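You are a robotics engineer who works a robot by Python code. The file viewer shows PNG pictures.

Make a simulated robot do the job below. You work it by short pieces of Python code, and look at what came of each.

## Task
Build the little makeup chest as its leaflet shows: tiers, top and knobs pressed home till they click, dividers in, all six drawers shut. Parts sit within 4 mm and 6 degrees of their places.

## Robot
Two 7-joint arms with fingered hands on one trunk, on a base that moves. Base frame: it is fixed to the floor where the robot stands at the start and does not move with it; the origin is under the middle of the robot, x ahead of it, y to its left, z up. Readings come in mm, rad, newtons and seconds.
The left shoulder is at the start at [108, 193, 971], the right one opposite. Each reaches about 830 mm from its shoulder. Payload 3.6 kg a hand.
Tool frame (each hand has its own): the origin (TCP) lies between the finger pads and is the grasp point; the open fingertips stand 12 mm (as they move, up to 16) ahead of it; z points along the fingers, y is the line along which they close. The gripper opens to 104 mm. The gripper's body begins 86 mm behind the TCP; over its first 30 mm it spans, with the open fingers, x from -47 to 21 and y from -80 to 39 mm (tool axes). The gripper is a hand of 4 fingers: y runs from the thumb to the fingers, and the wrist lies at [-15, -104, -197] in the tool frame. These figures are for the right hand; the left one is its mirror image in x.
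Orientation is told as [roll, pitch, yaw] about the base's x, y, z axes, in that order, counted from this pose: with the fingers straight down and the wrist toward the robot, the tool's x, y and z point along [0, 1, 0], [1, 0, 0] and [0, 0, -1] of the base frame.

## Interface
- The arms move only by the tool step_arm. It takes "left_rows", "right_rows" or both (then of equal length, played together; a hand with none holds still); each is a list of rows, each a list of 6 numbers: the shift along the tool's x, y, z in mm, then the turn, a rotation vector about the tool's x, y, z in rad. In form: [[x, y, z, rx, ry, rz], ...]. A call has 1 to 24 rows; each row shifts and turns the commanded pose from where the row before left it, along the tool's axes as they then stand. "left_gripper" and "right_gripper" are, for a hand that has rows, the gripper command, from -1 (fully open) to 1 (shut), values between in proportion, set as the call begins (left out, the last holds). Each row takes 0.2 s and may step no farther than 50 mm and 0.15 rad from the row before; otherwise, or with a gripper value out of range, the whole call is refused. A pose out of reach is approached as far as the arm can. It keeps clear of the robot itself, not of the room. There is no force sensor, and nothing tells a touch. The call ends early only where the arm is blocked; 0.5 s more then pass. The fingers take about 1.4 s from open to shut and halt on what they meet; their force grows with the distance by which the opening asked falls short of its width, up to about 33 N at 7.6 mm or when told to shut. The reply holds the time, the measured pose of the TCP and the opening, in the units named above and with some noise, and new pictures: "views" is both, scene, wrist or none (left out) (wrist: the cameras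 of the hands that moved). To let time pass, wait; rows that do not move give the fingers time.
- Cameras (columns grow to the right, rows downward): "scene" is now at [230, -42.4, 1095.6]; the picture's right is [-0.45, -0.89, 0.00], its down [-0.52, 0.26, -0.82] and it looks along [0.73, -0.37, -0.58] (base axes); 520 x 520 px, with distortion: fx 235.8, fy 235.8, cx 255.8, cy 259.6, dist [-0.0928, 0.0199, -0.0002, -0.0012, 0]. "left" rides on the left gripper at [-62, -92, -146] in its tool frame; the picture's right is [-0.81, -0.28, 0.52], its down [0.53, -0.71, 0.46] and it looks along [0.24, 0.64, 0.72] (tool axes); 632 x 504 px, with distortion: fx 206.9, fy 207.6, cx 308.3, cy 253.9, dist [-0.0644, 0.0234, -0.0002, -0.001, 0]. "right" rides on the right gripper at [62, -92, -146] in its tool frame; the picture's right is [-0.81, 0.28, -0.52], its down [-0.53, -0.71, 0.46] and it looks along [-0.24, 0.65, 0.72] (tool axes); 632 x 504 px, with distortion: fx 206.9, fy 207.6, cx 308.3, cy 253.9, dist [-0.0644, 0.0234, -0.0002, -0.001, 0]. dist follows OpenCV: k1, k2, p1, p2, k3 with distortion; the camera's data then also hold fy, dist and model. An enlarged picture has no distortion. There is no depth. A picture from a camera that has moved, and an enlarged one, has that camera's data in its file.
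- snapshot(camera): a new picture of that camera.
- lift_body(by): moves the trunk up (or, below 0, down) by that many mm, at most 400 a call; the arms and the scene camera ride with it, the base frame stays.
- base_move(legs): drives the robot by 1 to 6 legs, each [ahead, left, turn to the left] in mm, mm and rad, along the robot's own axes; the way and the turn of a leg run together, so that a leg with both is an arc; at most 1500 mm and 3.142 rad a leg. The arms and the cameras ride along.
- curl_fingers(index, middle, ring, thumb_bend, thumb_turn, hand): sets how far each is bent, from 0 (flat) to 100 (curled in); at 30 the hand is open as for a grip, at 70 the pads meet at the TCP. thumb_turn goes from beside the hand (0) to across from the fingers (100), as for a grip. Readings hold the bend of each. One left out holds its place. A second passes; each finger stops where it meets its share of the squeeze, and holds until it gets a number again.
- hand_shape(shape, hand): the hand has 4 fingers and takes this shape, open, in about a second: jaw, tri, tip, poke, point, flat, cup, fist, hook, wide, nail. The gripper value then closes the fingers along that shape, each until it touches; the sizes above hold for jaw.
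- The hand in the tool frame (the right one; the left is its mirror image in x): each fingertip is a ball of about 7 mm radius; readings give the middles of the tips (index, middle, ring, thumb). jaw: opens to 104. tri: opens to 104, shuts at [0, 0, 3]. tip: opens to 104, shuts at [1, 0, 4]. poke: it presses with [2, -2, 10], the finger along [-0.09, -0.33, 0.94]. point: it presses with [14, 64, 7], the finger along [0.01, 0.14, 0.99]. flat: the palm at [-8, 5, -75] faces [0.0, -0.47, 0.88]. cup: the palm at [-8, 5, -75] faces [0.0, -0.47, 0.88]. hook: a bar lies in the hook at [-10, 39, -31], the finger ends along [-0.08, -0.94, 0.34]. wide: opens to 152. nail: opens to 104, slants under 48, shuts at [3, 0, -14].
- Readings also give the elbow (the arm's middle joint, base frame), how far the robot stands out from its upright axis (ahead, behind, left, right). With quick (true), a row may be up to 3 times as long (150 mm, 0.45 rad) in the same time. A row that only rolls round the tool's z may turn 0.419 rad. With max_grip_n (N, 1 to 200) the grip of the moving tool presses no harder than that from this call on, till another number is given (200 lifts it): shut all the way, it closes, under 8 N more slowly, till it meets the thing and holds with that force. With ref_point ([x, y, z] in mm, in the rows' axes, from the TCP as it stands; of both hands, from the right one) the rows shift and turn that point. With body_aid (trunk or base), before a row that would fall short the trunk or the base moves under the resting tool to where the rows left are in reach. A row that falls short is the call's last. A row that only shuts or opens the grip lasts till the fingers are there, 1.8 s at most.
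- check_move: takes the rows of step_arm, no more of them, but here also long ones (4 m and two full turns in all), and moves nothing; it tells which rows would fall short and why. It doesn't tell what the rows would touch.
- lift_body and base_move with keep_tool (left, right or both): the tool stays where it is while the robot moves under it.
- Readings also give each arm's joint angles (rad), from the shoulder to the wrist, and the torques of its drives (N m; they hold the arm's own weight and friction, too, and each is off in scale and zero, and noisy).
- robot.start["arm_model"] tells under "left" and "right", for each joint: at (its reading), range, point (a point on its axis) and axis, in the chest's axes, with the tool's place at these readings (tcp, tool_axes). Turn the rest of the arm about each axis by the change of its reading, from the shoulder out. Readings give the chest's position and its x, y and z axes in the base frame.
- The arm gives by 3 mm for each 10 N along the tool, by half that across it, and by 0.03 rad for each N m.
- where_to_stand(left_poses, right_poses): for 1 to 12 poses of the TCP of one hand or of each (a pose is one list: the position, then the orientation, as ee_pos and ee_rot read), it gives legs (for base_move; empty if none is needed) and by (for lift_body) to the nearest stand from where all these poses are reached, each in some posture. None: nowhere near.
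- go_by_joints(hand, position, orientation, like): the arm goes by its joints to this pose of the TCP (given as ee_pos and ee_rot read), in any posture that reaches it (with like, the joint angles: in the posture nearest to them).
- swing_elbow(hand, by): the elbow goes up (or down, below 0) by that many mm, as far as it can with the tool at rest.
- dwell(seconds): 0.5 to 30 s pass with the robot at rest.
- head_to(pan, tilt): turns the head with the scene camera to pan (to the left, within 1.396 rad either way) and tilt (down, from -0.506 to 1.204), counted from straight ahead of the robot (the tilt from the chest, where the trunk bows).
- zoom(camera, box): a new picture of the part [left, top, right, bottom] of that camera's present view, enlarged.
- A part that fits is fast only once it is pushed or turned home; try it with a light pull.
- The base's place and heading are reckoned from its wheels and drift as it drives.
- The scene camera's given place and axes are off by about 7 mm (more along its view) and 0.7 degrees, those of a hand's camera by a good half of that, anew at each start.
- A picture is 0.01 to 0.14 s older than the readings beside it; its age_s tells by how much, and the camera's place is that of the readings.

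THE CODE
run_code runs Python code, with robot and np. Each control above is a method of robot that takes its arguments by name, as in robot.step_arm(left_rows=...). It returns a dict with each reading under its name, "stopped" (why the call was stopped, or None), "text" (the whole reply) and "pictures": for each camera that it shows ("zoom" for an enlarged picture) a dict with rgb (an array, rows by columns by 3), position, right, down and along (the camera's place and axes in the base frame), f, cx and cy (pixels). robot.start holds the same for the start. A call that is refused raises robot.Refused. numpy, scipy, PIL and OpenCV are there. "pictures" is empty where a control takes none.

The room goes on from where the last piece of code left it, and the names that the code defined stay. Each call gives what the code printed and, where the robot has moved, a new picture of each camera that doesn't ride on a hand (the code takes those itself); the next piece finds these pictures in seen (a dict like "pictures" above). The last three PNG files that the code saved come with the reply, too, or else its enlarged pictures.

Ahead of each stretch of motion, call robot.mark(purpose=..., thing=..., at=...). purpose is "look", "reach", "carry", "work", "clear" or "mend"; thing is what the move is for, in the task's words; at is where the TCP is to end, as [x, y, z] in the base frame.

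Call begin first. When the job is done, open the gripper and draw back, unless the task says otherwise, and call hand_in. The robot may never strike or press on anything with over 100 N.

Request:
begin()

```text
The code runs in /workdir/runs/start0.
t: 0.0
left_ee_pos: [483.3, -46.2, 1018.4]
left_ee_rot: [0.001, -0.001, -0.001]
left_finger_gap: 103.8
left_shape: jaw
left_bend: [30.0, 30.0, 30.0, 30.0, 97.0]
left_fingertips: [[-7.2, 58.1, 3.2], [10.4, 58.9, 3.9], [27.8, 60.1, 0.0], [0.2, -59.3, 2.4]]
left_joint angles: [2.594, 0.192, -1.105, 1.761, 1.319, -2.011, 1.44]
left_joint torques: [16.43, 1.49, 4.79, -1.32, -0.59, 0.19, 0.13]
left_elbow: [399.3, 224.9, 1088.3]
right_ee_pos: [331.5, -477.0, 1002.8]
right_ee_rot: [0.001, -0.003, -0.002]
right_finger_gap: 103.8
right_shape: jaw
right_bend: [30.0, 30.0, 30.0, 30.0, 97.0]
right_fingertips: [[5.7, 57.9, 2.7], [-11.4, 59.1, 4.4], [-27.9, 59.1, -0.2], [-0.9, -60.0, 2.2]]
right_joint angles: [1.403, 2.56, -0.695, 1.908, -0.593, 0.977, 2.744]
right_joint torques: [-1.45, 7.81, 5.46, -4.29, 0.26, -0.7, 0.02]
right_elbow: [-39.7, -378.7, 1172.9]
trunk travel left (down, up): [-200.0, 336.0]
robot x, y, heading: [1.1, 2.7, 0.005]
stands out: [559.0, 297.0, 289.0, 548.0]
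chest position: [92.4, -0.2, 982.7]
chest axes: [[0.7722, 0.0, -0.6354], [0.0, 1.0, 0.0], [0.6354, 0.0, 0.7722]]
head pan, tilt: [-0.464, 0.614]
at 0 s; pictures: scene
```

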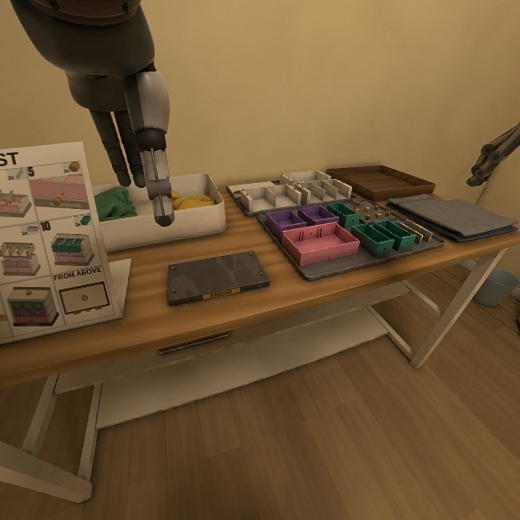

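```python
print(robot.start.keys())
print(robot.start['text'] if 'text' in robot.start else '')
print(robot.start['arm_model'])
from PIL import Image
def save(p,name):
    Image.fromarray(p['rgb']).save(name)
r=robot.zoom(camera='scene',box=[0,130,140,350]); save(r['pictures']['zoom'],'a.png')
print({k:v for k,v in r['pictures']['zoom'].items() if k!='rgb'}, r['pictures']['zoom']['rgb'].shape)
r=robot.zoom(camera='scene',box=[220,150,450,300]); save(r['pictures']['zoom'],'b.png')
r=robot.zoom(camera='scene',box=[150,230,290,320]); save(r['pictures']['zoom'],'c.png')
```

```text
dict_keys(['stopped', 'text', 't', 'left_ee_pos', 'left_ee_rot', 'left_finger_gap', 'left_shape', 'left_bend', 'left_fingertips', 'left_joint angles', 'left_joint torques', 'left_elbow', 'right_ee_pos', 'right_ee_rot', 'right_finger_gap', 'right_shape', 'right_bend', 'right_fingertips', 'right_joint angles', 'right_joint torques', 'right_elbow', 'trunk travel left (down, up)', 'robot x, y, heading', 'stands out', 'chest position', 'chest axes', 'head pan, tilt', 'pictures', 'arm_model'])
t: 0.0
left_ee_pos: [483.3, -46.2, 1018.4]
left_ee_rot: [0.001, -0.001, -0.001]
left_finger_gap: 103.8
left_shape: jaw
left_bend: [30.0, 30.0, 30.0, 30.0, 97.0]
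left_fingertips: [[-7.2, 58.1, 3.2], [10.4, 58.9, 3.9], [27.8, 60.1, 0.0], [0.2, -59.3, 2.4]]
left_joint angles: [2.594, 0.192, -1.105, 1.761, 1.319, -2.011, 1.44]
left_joint torques: [16.43, 1.49, 4.79, -1.32, -0.59, 0.19, 0.13]
left_elbow: [399.3, 224.9, 1088.3]
right_ee_pos: [331.5, -477.0, 1002.8]
right_ee_rot: [0.001, -0.003, -0.002]
right_finger_gap: 103.8
right_shape: jaw
right_bend: [30.0, 30.0, 30.0, 30.0, 97.0]
right_fingertips: [[5.7, 57.9, 2.7], [-11.4, 59.1, 4.4], [-27.9, 59.1, -0.2], [-0.9, -60.0, 2.2]]
right_joint angles: [1.403, 2.56, -0.695, 1.908, -0.593, 0.977, 2.744]
right_joint torques: [-1.45, 7.81, 5.46, -4.29, 0.26, -0.7, 0.02]
right_elbow: [-39.7, -378.7, 1172.9]
trunk travel left (down, up): [-200.0, 336.0]
robot x, y, heading: [1.1, 2.7, 0.005]
stands out: [559.0, 297.0, 289.0, 548.0]
chest position: [92.4, -0.2, 982.7]
chest axes: [[0.7722, 0.0, -0.6354], [0.0, 1.0, 0.0], [0.6354, 0.0, 0.7722]]
head pan, tilt: [-0.464, 0.614]
{'left': {'at': [2.59338, 0.19216, -1.10514, 1.76156, 1.31999, -2.0101, 1.44042], 'range': [[-1.15192, 2.96706], [-0.40143, 2.56563], [-2.56563, 2.56563], [0.03491, 2.51327], [-2.86234, 2.86234], [-2.00713, 2.00713], [-3.00197, 3.00197]], 'point': [[20.0, 124.6, 0.0], [20.0, 192.6, 0.0], [67.9, 210.5, 78.4], [171.1, 226.6, 272.4], [148.5, 144.5, 318.2], [72.9, -31.2, 360.1], [126.4, -31.2, 347.3]], 'axis': [[0.0, -1.0, 0.0], [-0.8534, 0.0, 0.5212], [-0.5116, -0.191, -0.8377], [0.8073, -0.4407, -0.3926], [0.3859, 0.8974, -0.214], [-0.2322, -0.13, -0.9639], [-0.9722, 0.0, 0.2342]], 'slides': [False, False, False, False, False, False, False], 'tcp': [278.9, -46.2, 274.2], 'tool_axes': [[0.0, 1.0, 0.0], [0.7721, 0.0, 0.6355], [0.6355, 0.0, -0.7721]]}, 'right': {'at': [1.40307, 2.56005, -0.69377, 1.90764, -0.59376, 0.97826, 2.74331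], 'range': [[-1.15192, 2.96706], [-0.40143, 2.56563], [-2.56563, 2.56563], [0.03491, 2.51327], [-2.86234, 2.86234], [-2.00713, 2.00713], [-3.00197, 3.00197]], 'point': [[20.0, -124.6, 0.0], [20.0, -192.6, 0.0], [-57.1, -244.0, 13.1], [-223.2, -379.6, 63.9], [-174.9, -429.6, 131.1], [-33.8, -492.8, 251.3], [19.7, -492.9, 238.6]], 'axis': [[0.0, -1.0, 0.0], [-0.1669, 0.0, -0.986], [-0.8239, -0.5494, 0.1395], [-0.3097, 0.6424, 0.701], [0.7203, -0.3228, 0.614], [0.0906, 0.9213, 0.3781], [0.9728, -0.0005, -0.2319]], 'slides': [False, False, False, False, False, False, False], 'tcp': [172.4, -477.9, 165.9], 'tool_axes': [[0.0007, 1.0, 0.0009], [0.7706, -0.0011, 0.6373], [0.6373, 0.0002, -0.7706]]}}
{'position': array([ 230. ,  -42.4, 1095.6]), 'right': array([-0.4478, -0.8941,  0.    ]), 'down': array([-0.5157,  0.2583, -0.8169]), 'along': array([ 0.7304, -0.3658, -0.5768]), 'f': 502.9, 'cx': 638.3, 'cy': 306.7, 'age_s': 0.045} (520, 520, 3)
at 0 s; pictures: a.png, b.png, c.png
```

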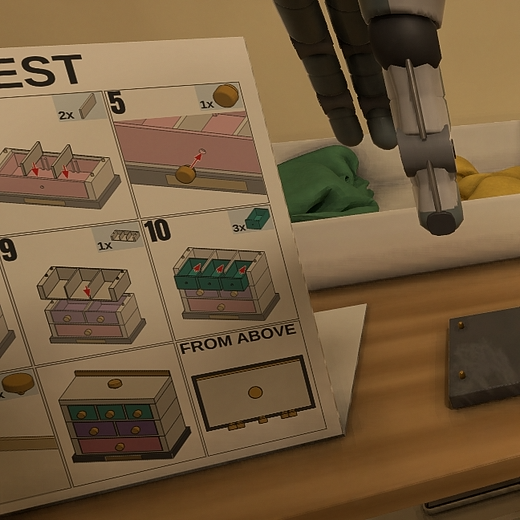

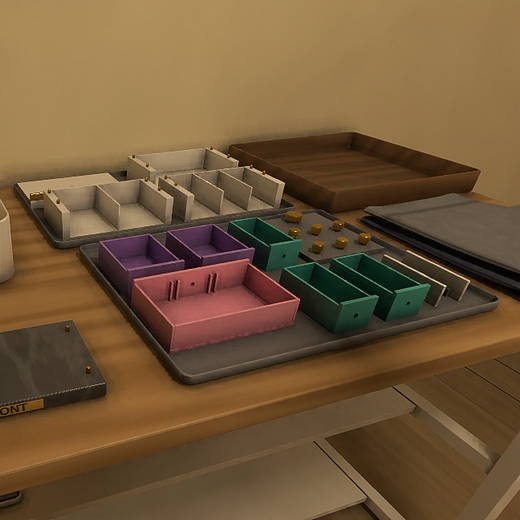

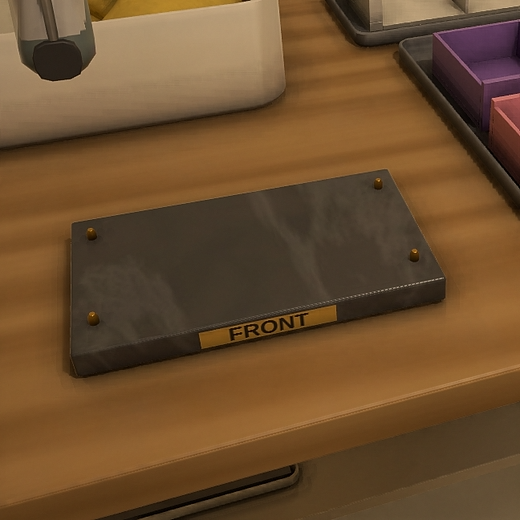

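```python
import pickle
P0=robot.start['pictures']['scene']
print({k:v for k,v in P0.items() if k!='rgb'})
robot.mark(purpose='look',thing='leaflet',at=[483,-46,1018])
r=robot.head_to(pan=0.40,tilt=0.55)
print(r['text'])
P1=r['pictures']['scene']
print({k:v for k,v in P1.items() if k!='rgb'})
```

```text
{'position': array([ 230. ,  -42.4, 1095.6]), 'right': array([-0.4478, -0.8941,  0.    ]), 'down': array([-0.5157,  0.2583, -0.8169]), 'along': array([ 0.7304, -0.3658, -0.5768]), 'f': 235.8, 'cx': 255.8, 'cy': 259.6, 'fy': 235.8, 'dist': array([-0.0928,  0.0199, -0.0002, -0.0012,  0.    ]), 'model': 'radial', 'age_s': 0.045}
t: 1.6
left_ee_pos: [483.3, -46.2, 1018.4]
left_ee_rot: [0.001, -0.001, -0.001]
left_finger_gap: 103.8
left_shape: jaw
left_bend: [30.0, 30.0, 30.0, 30.0, 97.0]
left_fingertips: [[-7.2, 58.1, 3.2], [10.4, 58.9, 3.9], [27.8, 60.1, 0.0], [0.2, -59.3, 2.4]]
left_joint angles: [2.594, 0.192, -1.105, 1.761, 1.319, -2.011, 1.44]
left_joint torques: [16.13, 1.2, 4.6, -1.36, -0.55, 0.17, 0.03]
left_elbow: [399.3, 224.9, 1088.3]
right_ee_pos: [331.5, -477.0, 1002.8]
right_ee_rot: [0.001, -0.003, -0.002]
right_finger_gap: 103.8
right_shape: jaw
right_bend: [30.0, 30.0, 30.0, 30.0, 97.0]
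right_fingertips: [[5.7, 57.9, 2.7], [-11.4, 59.1, 4.4], [-27.9, 59.1, -0.2], [-0.9, -60.0, 2.2]]
right_joint angles: [1.403, 2.56, -0.695, 1.908, -0.593, 0.977, 2.744]
right_joint torques: [-1.57, 7.84, 5.44, -4.25, 0.27, -0.68, 0.01]
right_elbow: [-39.7, -378.7, 1172.9]
trunk travel left (down, up): [-200.0, 336.0]
robot x, y, heading: [1.1, 2.7, 0.005]
stands out: [559.0, 297.0, 289.0, 548.0]
chest position: [92.4, -0.2, 982.7]
chest axes: [[0.7722, 0.0, -0.6354], [0.0, 1.0, 0.0], [0.6354, 0.0, 0.7722]]
head pan, tilt: [0.4, 0.55]
{'position': array([ 234.5,   37.7, 1101.8]), 'right': array([ 0.3897, -0.9209,  0.    ]), 'down': array([-0.4813, -0.2036, -0.8526]), 'along': array([ 0.7852,  0.3323, -0.5226]), 'f': 235.8, 'cx': 255.8, 'cy': 259.6, 'fy': 235.8, 'dist': array([-0.0928,  0.0199, -0.0002, -0.0012,  0.    ]), 'model': 'radial', 'age_s': 0.025}
at 2 s; pictures: scene
```

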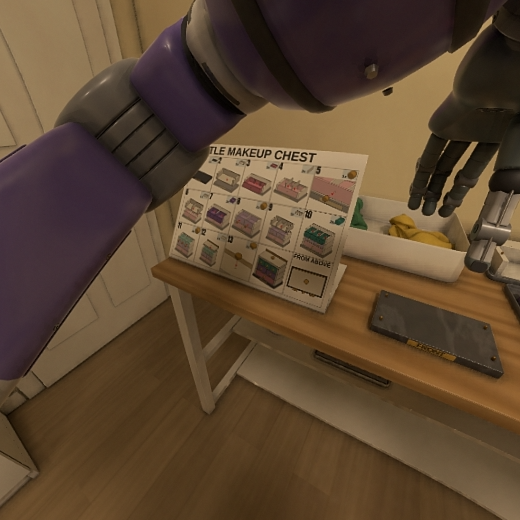

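```python
def Z(cam,box,name=None,up=None):
    r=robot.zoom(camera=cam,box=[int(b) for b in box]); p=r['pictures']['zoom']
    if name:
        im=Image.fromarray(p['rgb'])
        if up: im=im.resize((int(im.width*up),int(im.height*up)),Image.LANCZOS)
        im.save(name)
    return p
Z('scene',[170,140,280,250],'a.png',2)
Z('scene',[250,145,360,255],'b.png',2)
Z('scene',[165,205,275,315],'c.png',2)
```

```text
at 2 s; pictures: a.png, b.png, c.png
```

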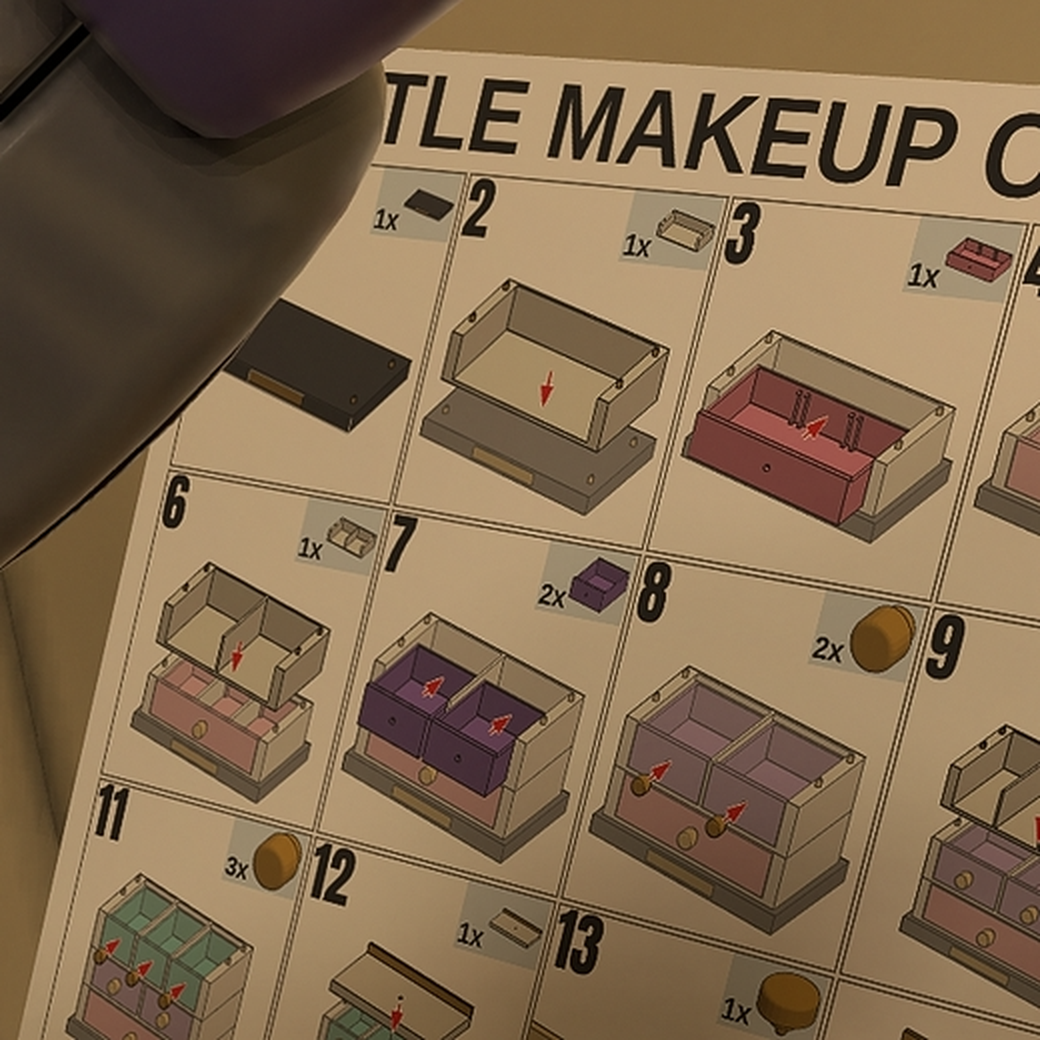

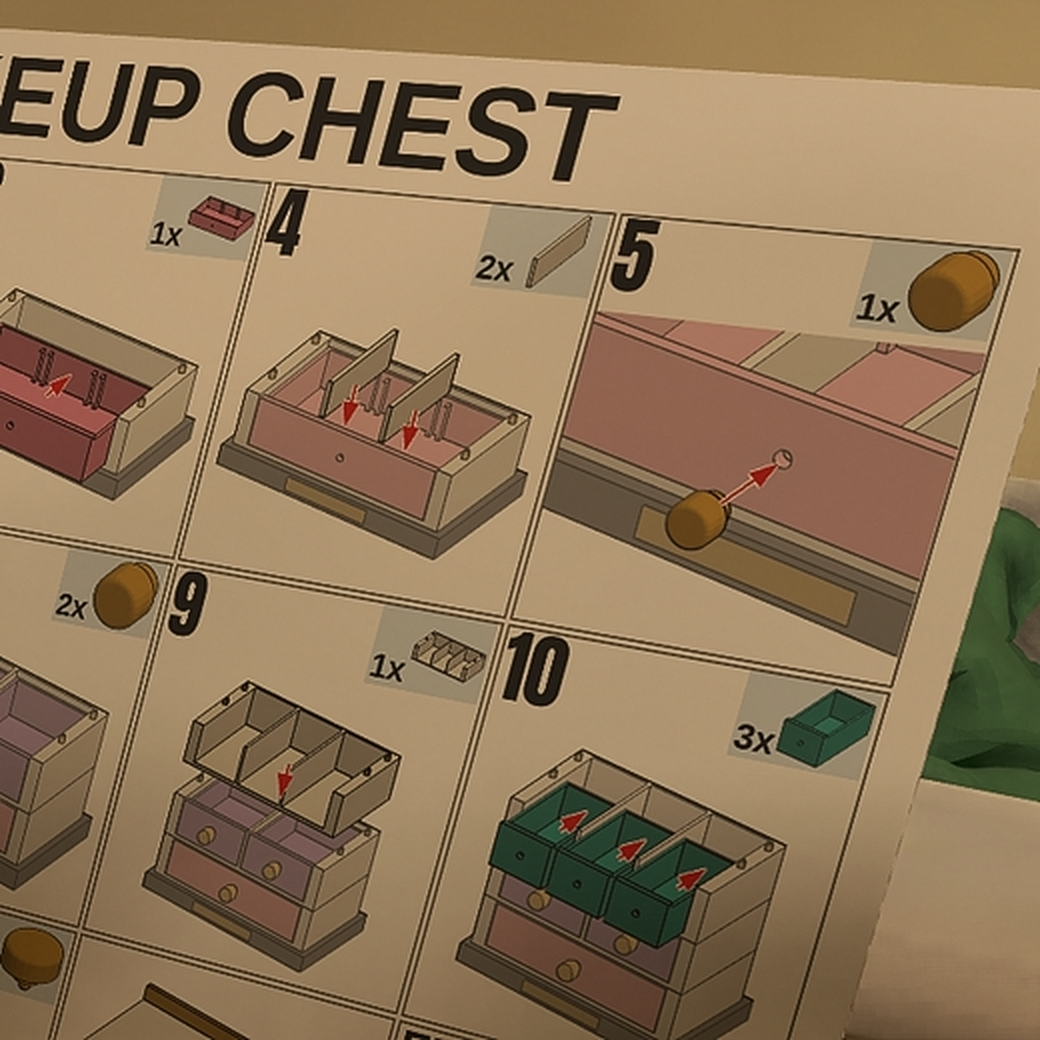

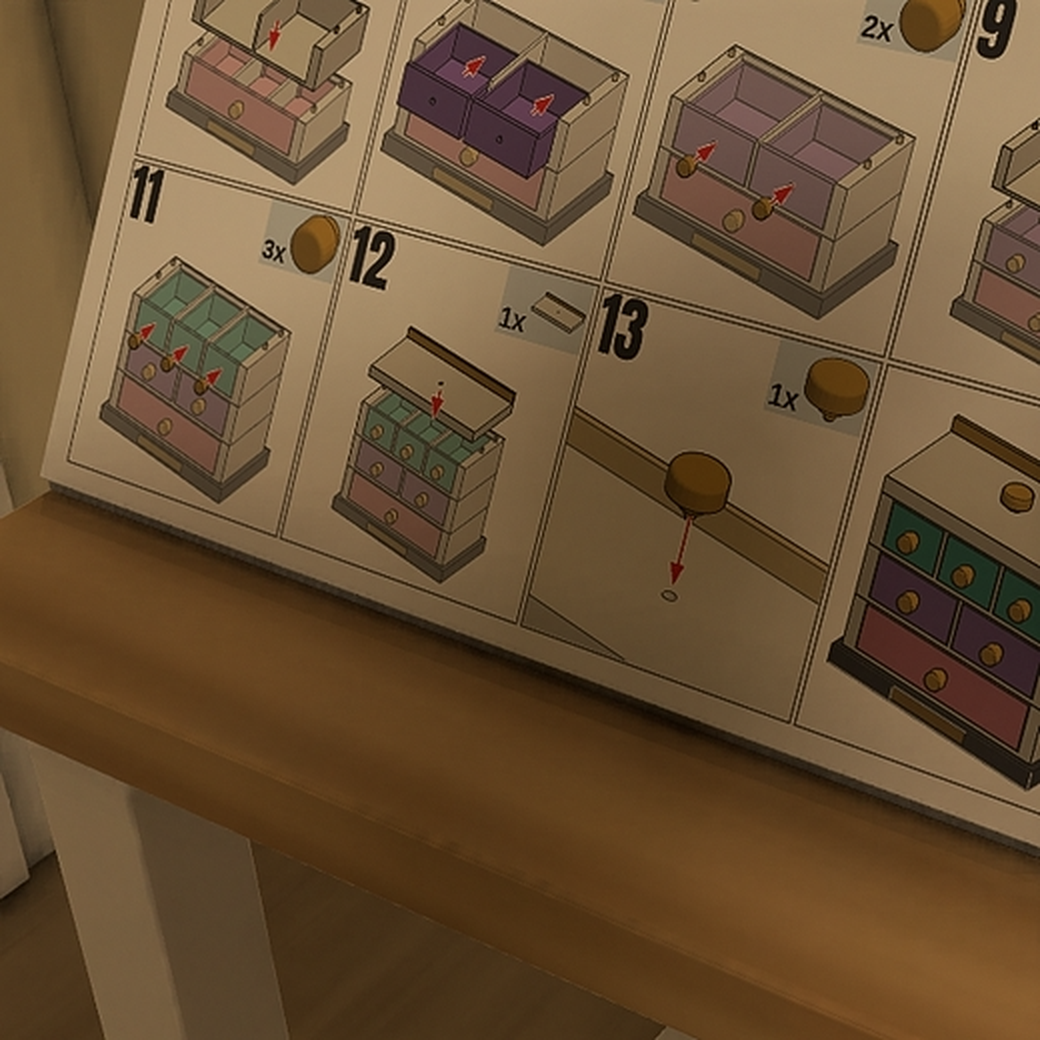

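```python
Z('scene',[245,235,335,315],'a.png',2)
r=robot.snapshot(camera='left'); L0=r['pictures']['left']; save(L0,'b.png')
r=robot.snapshot(camera='right'); R0=r['pictures']['right']; save(R0,'c.png')
for p in (L0,R0): print({k:v for k,v in p.items() if k!='rgb'})
```

```text
{'position': array([ 390.7, -108.3, 1163.8]), 'right': array([-0.274, -0.811, -0.517]), 'down': array([-0.7136,  0.5318, -0.4561]), 'along': array([ 0.6448,  0.2439, -0.7244]), 'f': 206.9, 'cx': 308.3, 'cy': 253.9, 'fy': 207.6, 'dist': array([-0.0644,  0.0234, -0.0002, -0.001 ,  0.    ]), 'model': 'radial', 'age_s': 0.047}
{'position': array([ 238.8, -415.8, 1149.7]), 'right': array([ 0.2725, -0.8099,  0.5194]), 'down': array([-0.7116, -0.5329, -0.4577]), 'along': array([ 0.6476, -0.2449, -0.7216]), 'f': 206.9, 'cx': 308.3, 'cy': 253.9, 'fy': 207.6, 'dist': array([-0.0644,  0.0234, -0.0002, -0.001 ,  0.    ]), 'model': 'radial', 'age_s': 0.057}
at 2 s; pictures: a.png, b.png, c.png
```

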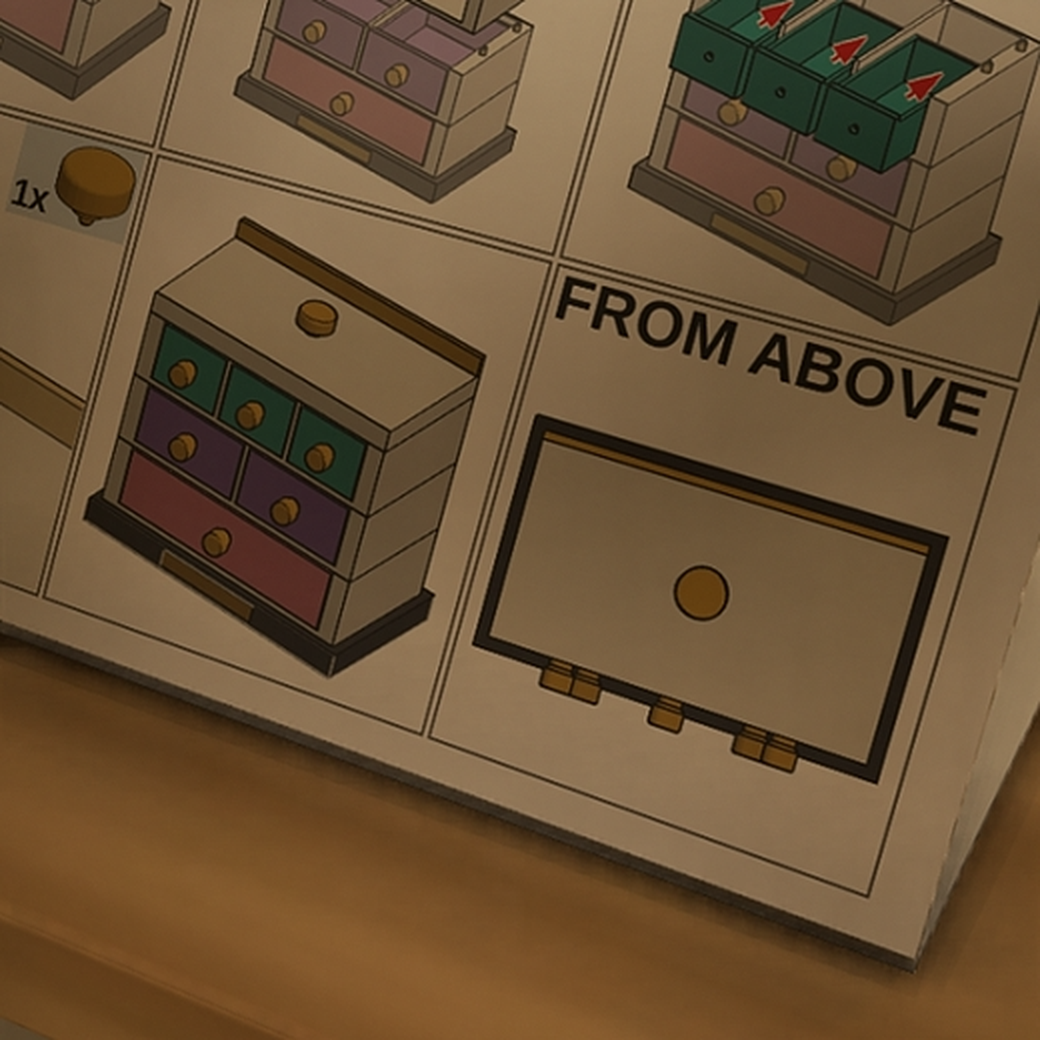

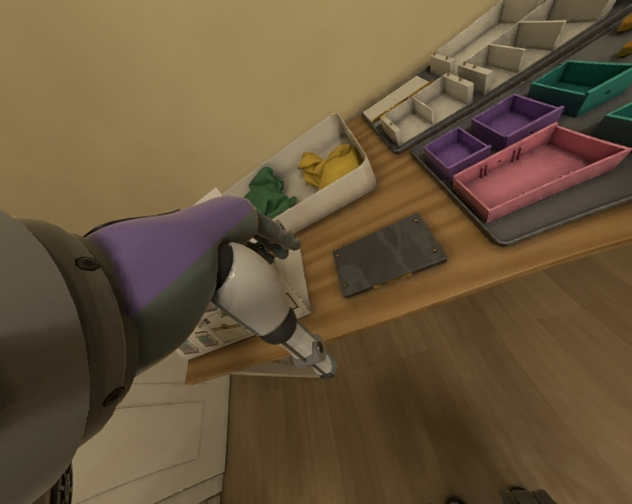

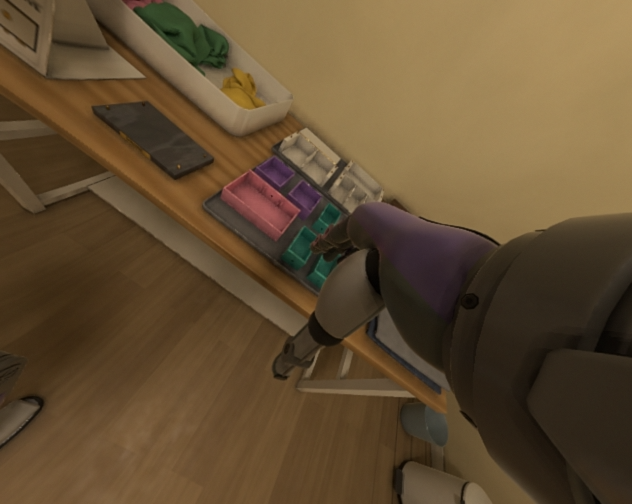

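```python
import cv2
from scipy.spatial.transform import Rotation as Rot
PICS={}
def ZZ(cam,box,key,up=2):
    p=Z(cam,box,key+'.png',up); PICS[key]=p; p['up']=up; return p
ZZ('left',[320,190,460,330],'L_base')
ZZ('left',[410,70,632,260],'L_tray')
ZZ('left',[350,0,560,170],'L_tiers')
print(PICS['L_base']['rgb'].shape,PICS['L_tray']['rgb'].shape)
```

```text
(504, 632, 3) (504, 632, 3)
at 2 s; pictures: L_base.png, L_tray.png, L_tiers.png
```

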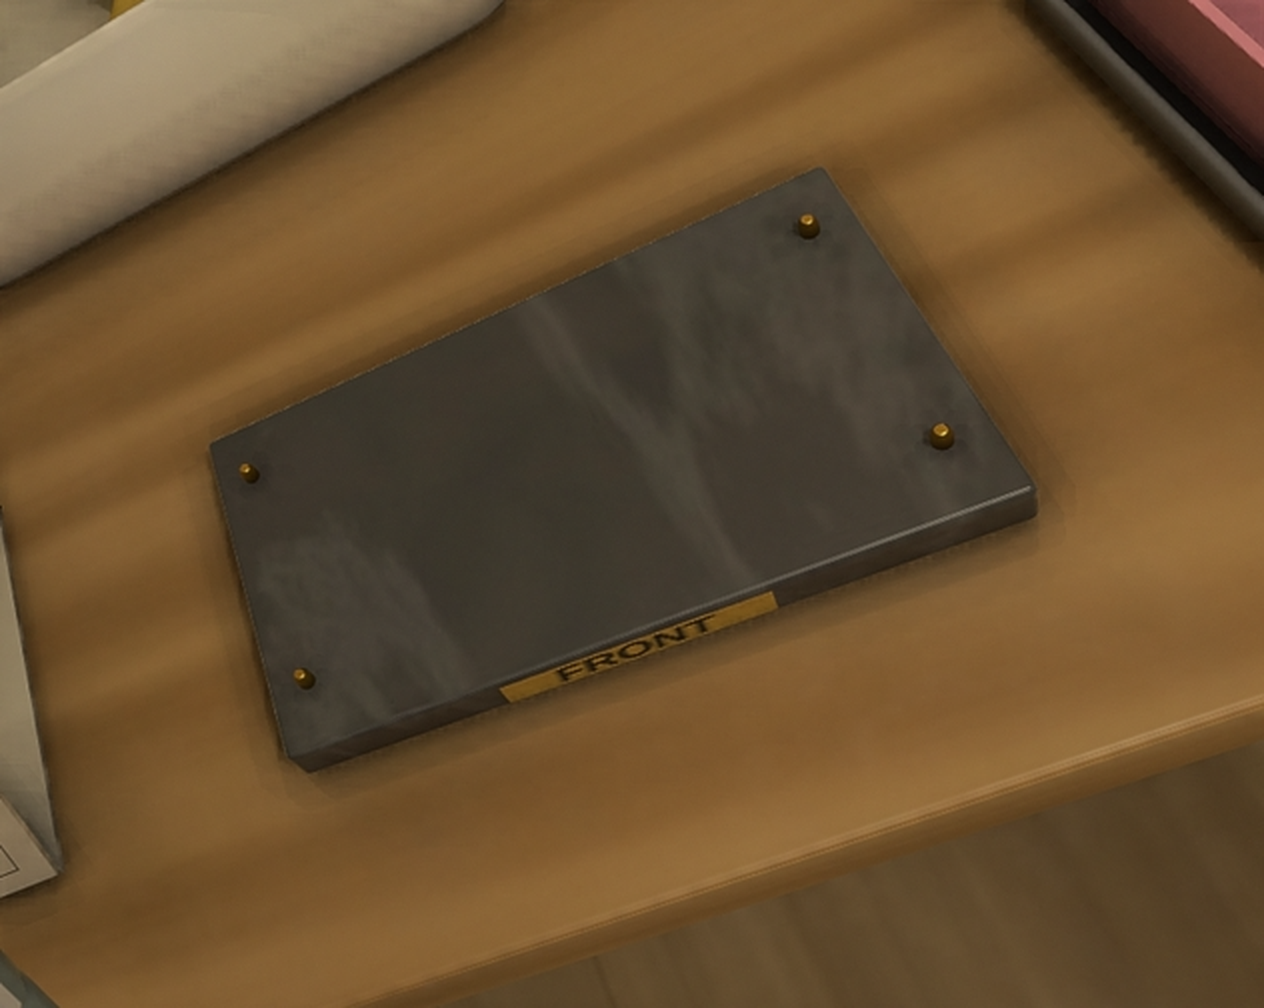

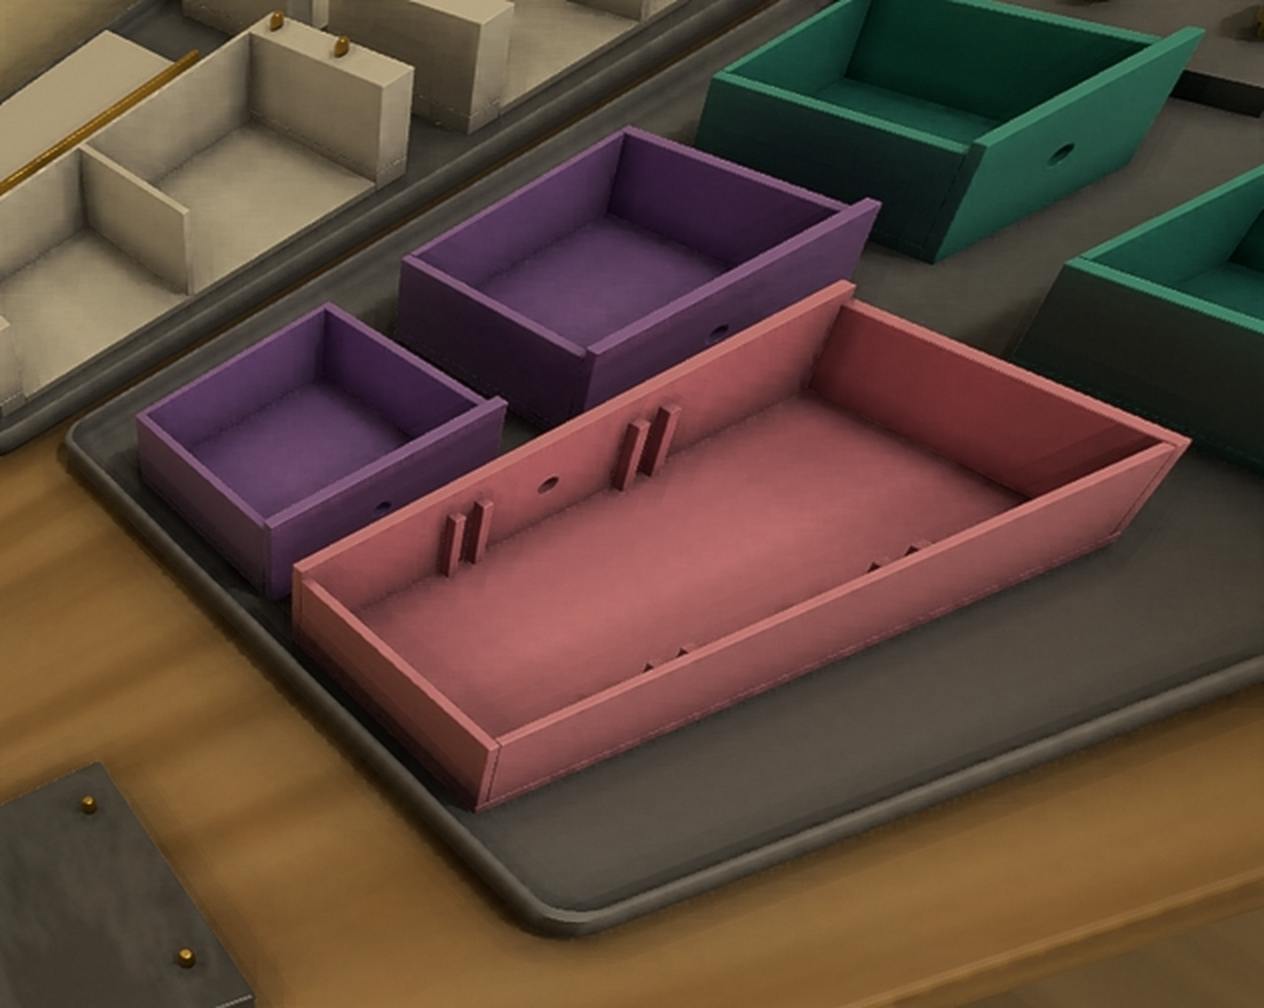

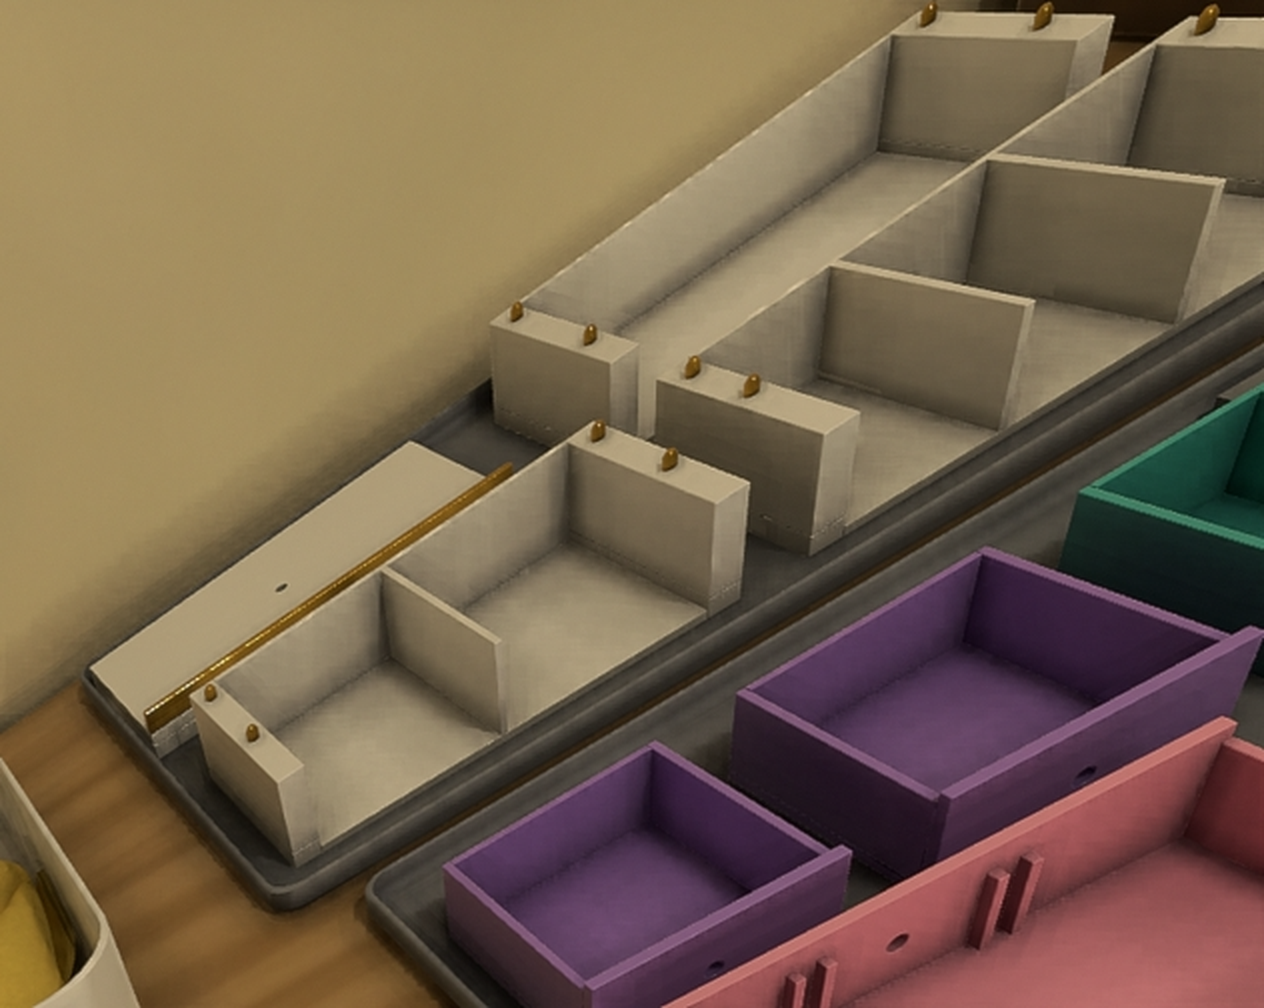

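```python
ZZ('right',[80,70,230,200],'R_base')
ZZ('right',[195,140,355,300],'R_tray')
ZZ('right',[265,115,395,225],'R_tiers')
```

```text
at 2 s; pictures: R_base.png, R_tray.png, R_tiers.png
```

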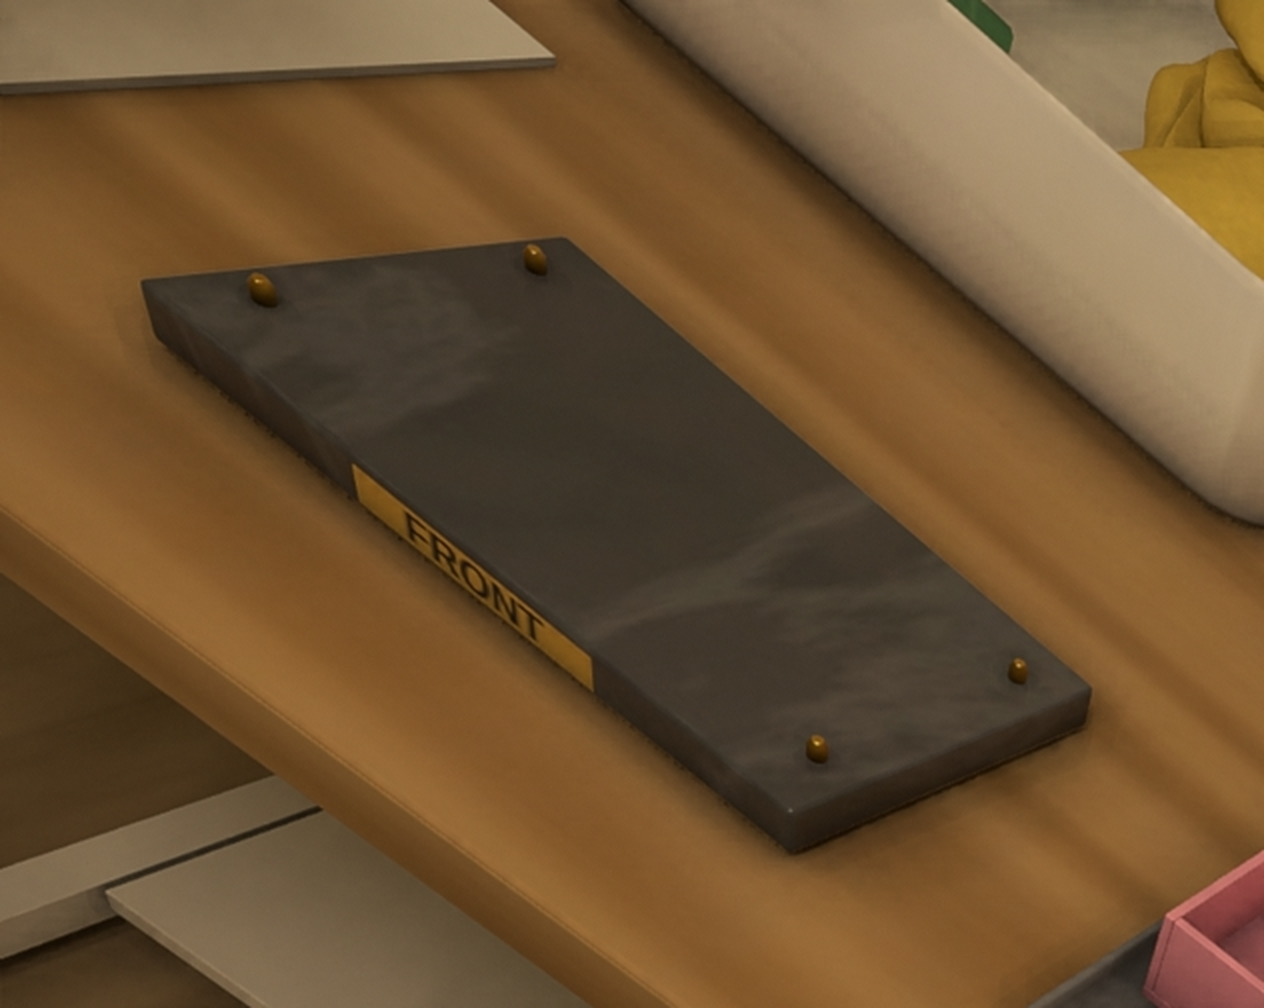

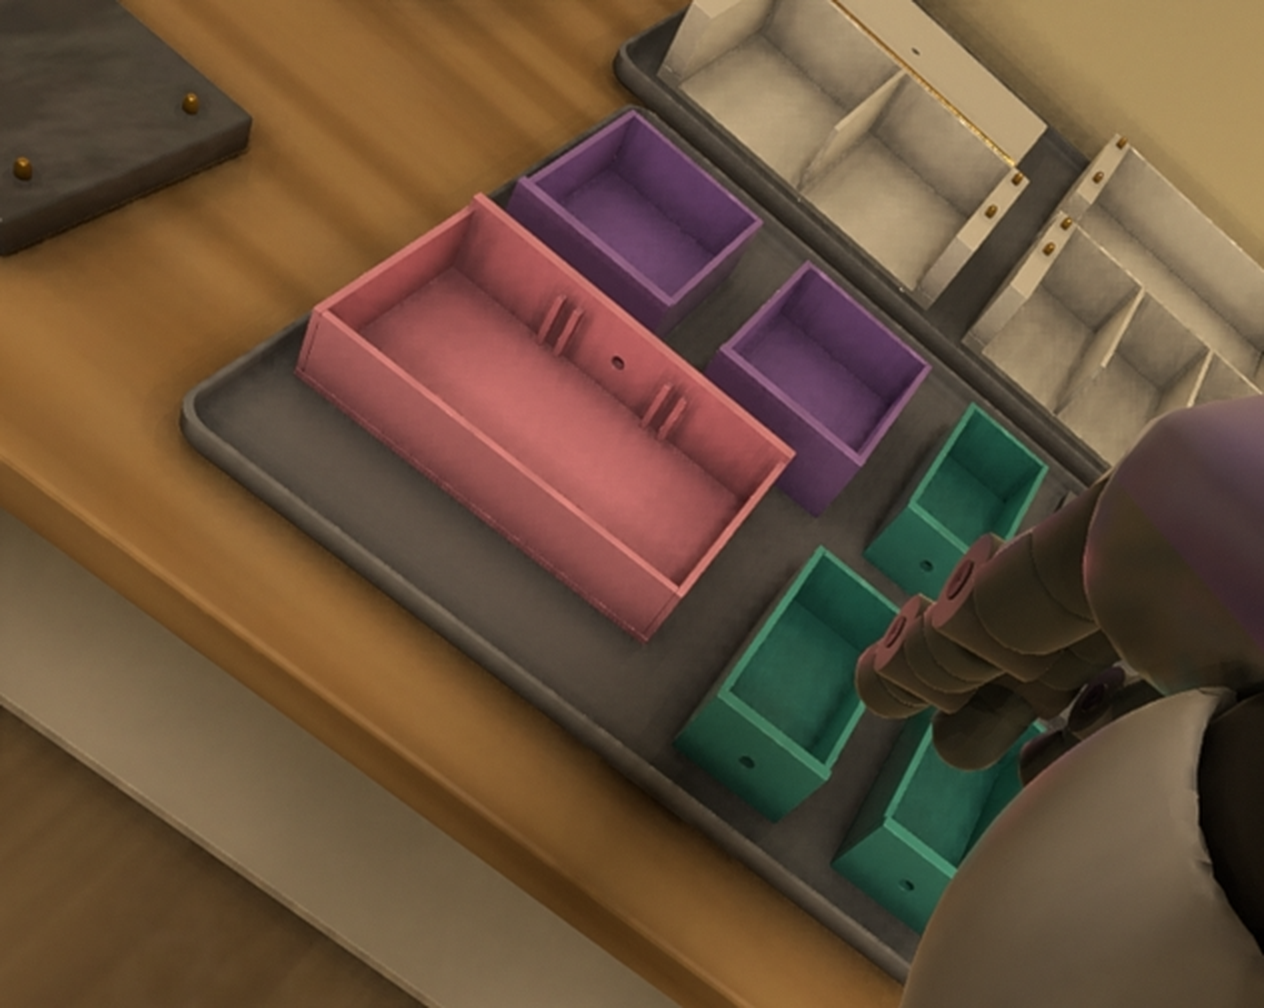

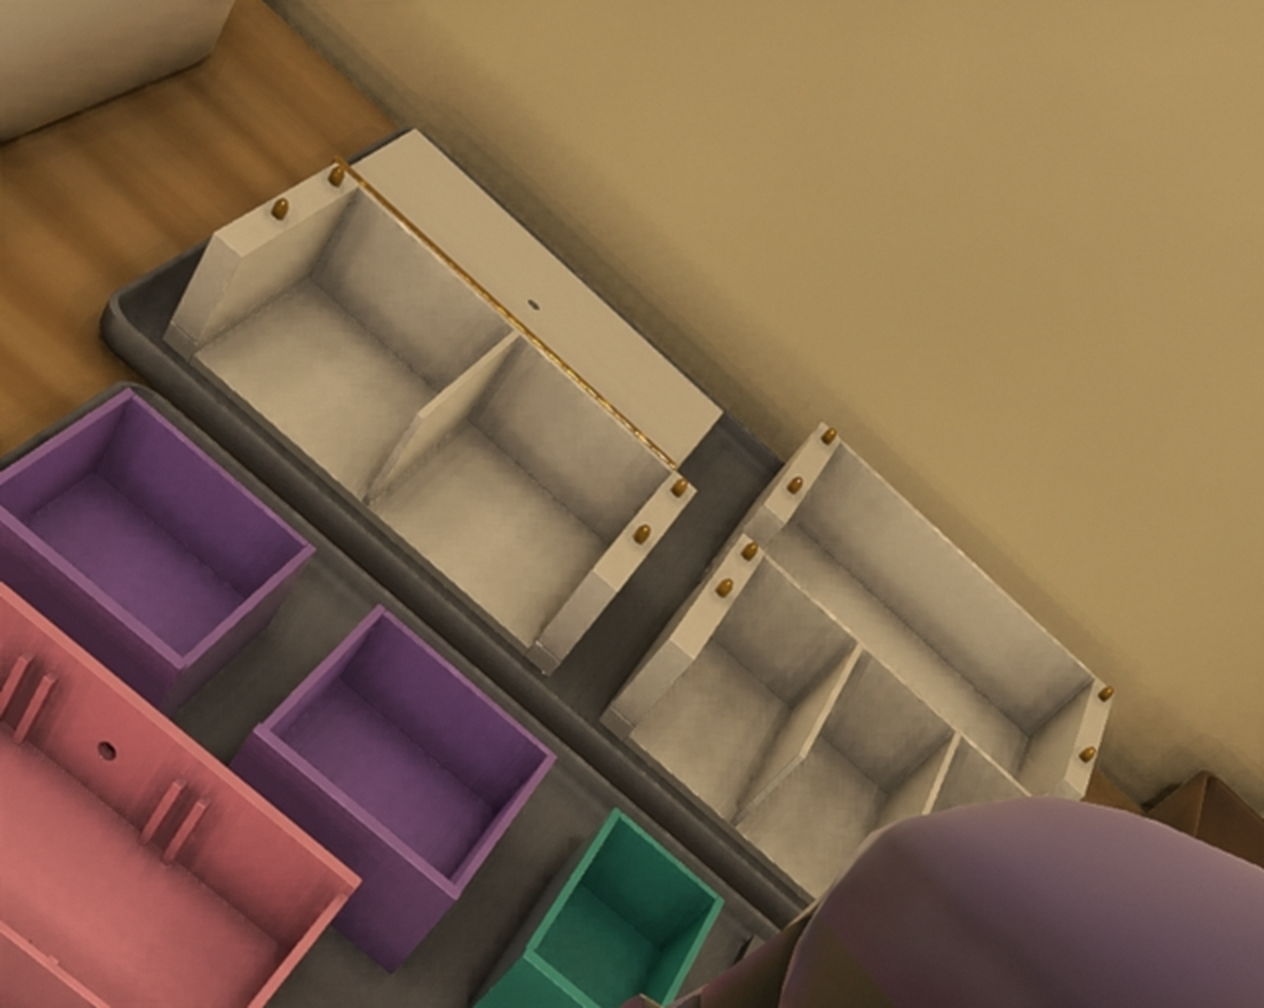

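```python
for k in PICS: PICS[k]['cam']='left' if k[0]=='L' else 'right'
def ZZ(cam,box,key,up=2):
    p=Z(cam,box,key+'.png',up); PICS[key]=p; p['up']=up; p['cam']=cam; return p
ZZ('scene',[360,260,510,410],'S1_base')
robot.mark(purpose='look',thing='parts on the trays',at=[331,-477,1003])
r=robot.head_to(pan=-0.62,tilt=0.6)
P2=r['pictures']['scene']; print({k:v for k,v in P2.items() if k!='rgb'})
```

```text
{'position': array([ 222.8,  -55.3, 1096.9]), 'right': array([-0.5815, -0.8136,  0.    ]), 'down': array([-0.4605,  0.3291, -0.8244]), 'along': array([ 0.6707, -0.4793, -0.566 ]), 'f': 235.8, 'cx': 255.8, 'cy': 259.6, 'fy': 235.8, 'dist': array([-0.0928,  0.0199, -0.0002, -0.0012,  0.    ]), 'model': 'radial', 'age_s': 0.037}
at 3 s; pictures: scene, S1_base.png
```

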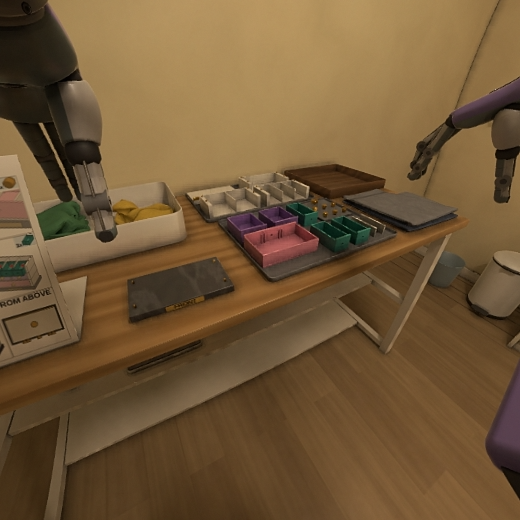

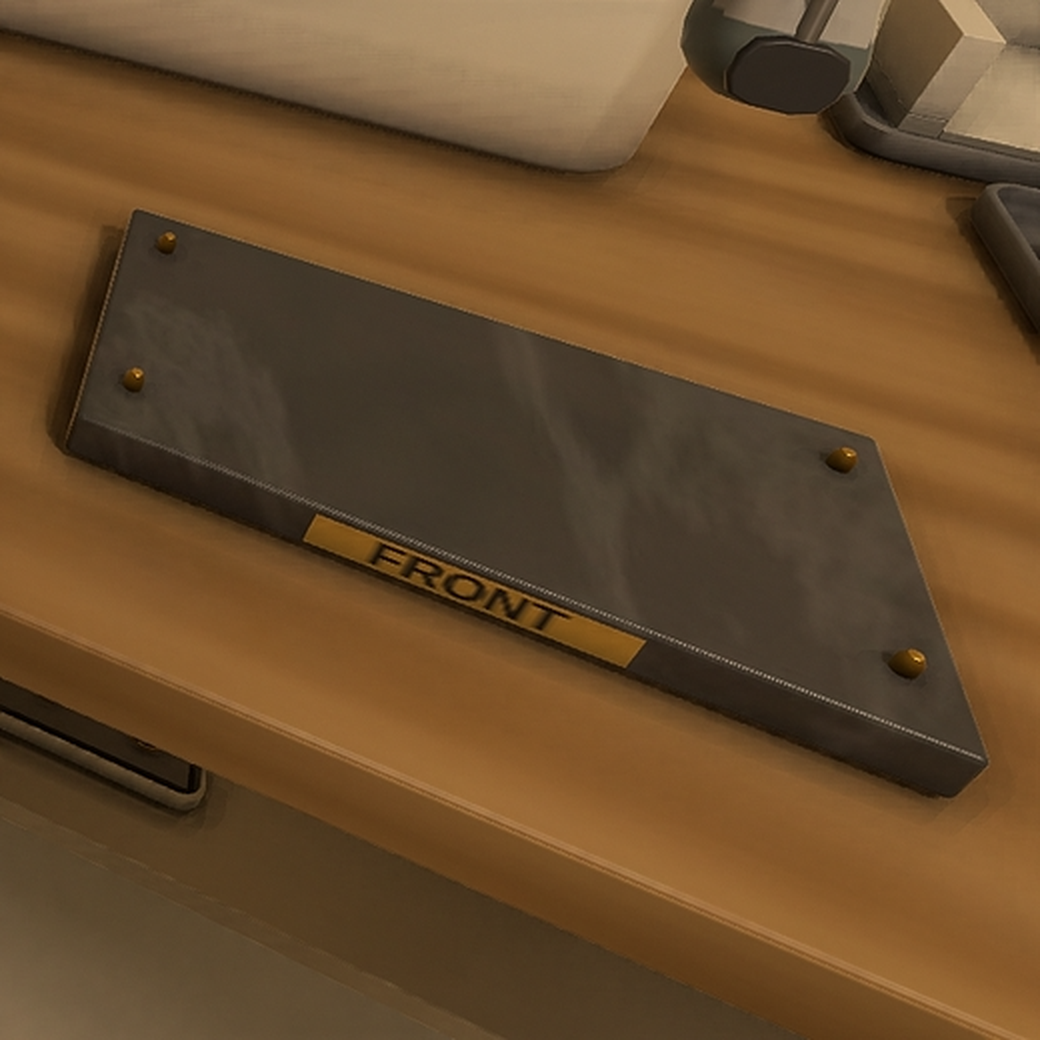

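```python
ZZ('scene',[120,230,240,350],'S2_base')
ZZ('scene',[180,150,320,290],'S2_tiers')
ZZ('scene',[300,180,390,270],'S2_knobs')
```

```text
at 3 s; pictures: S2_base.png, S2_tiers.png, S2_knobs.png
```

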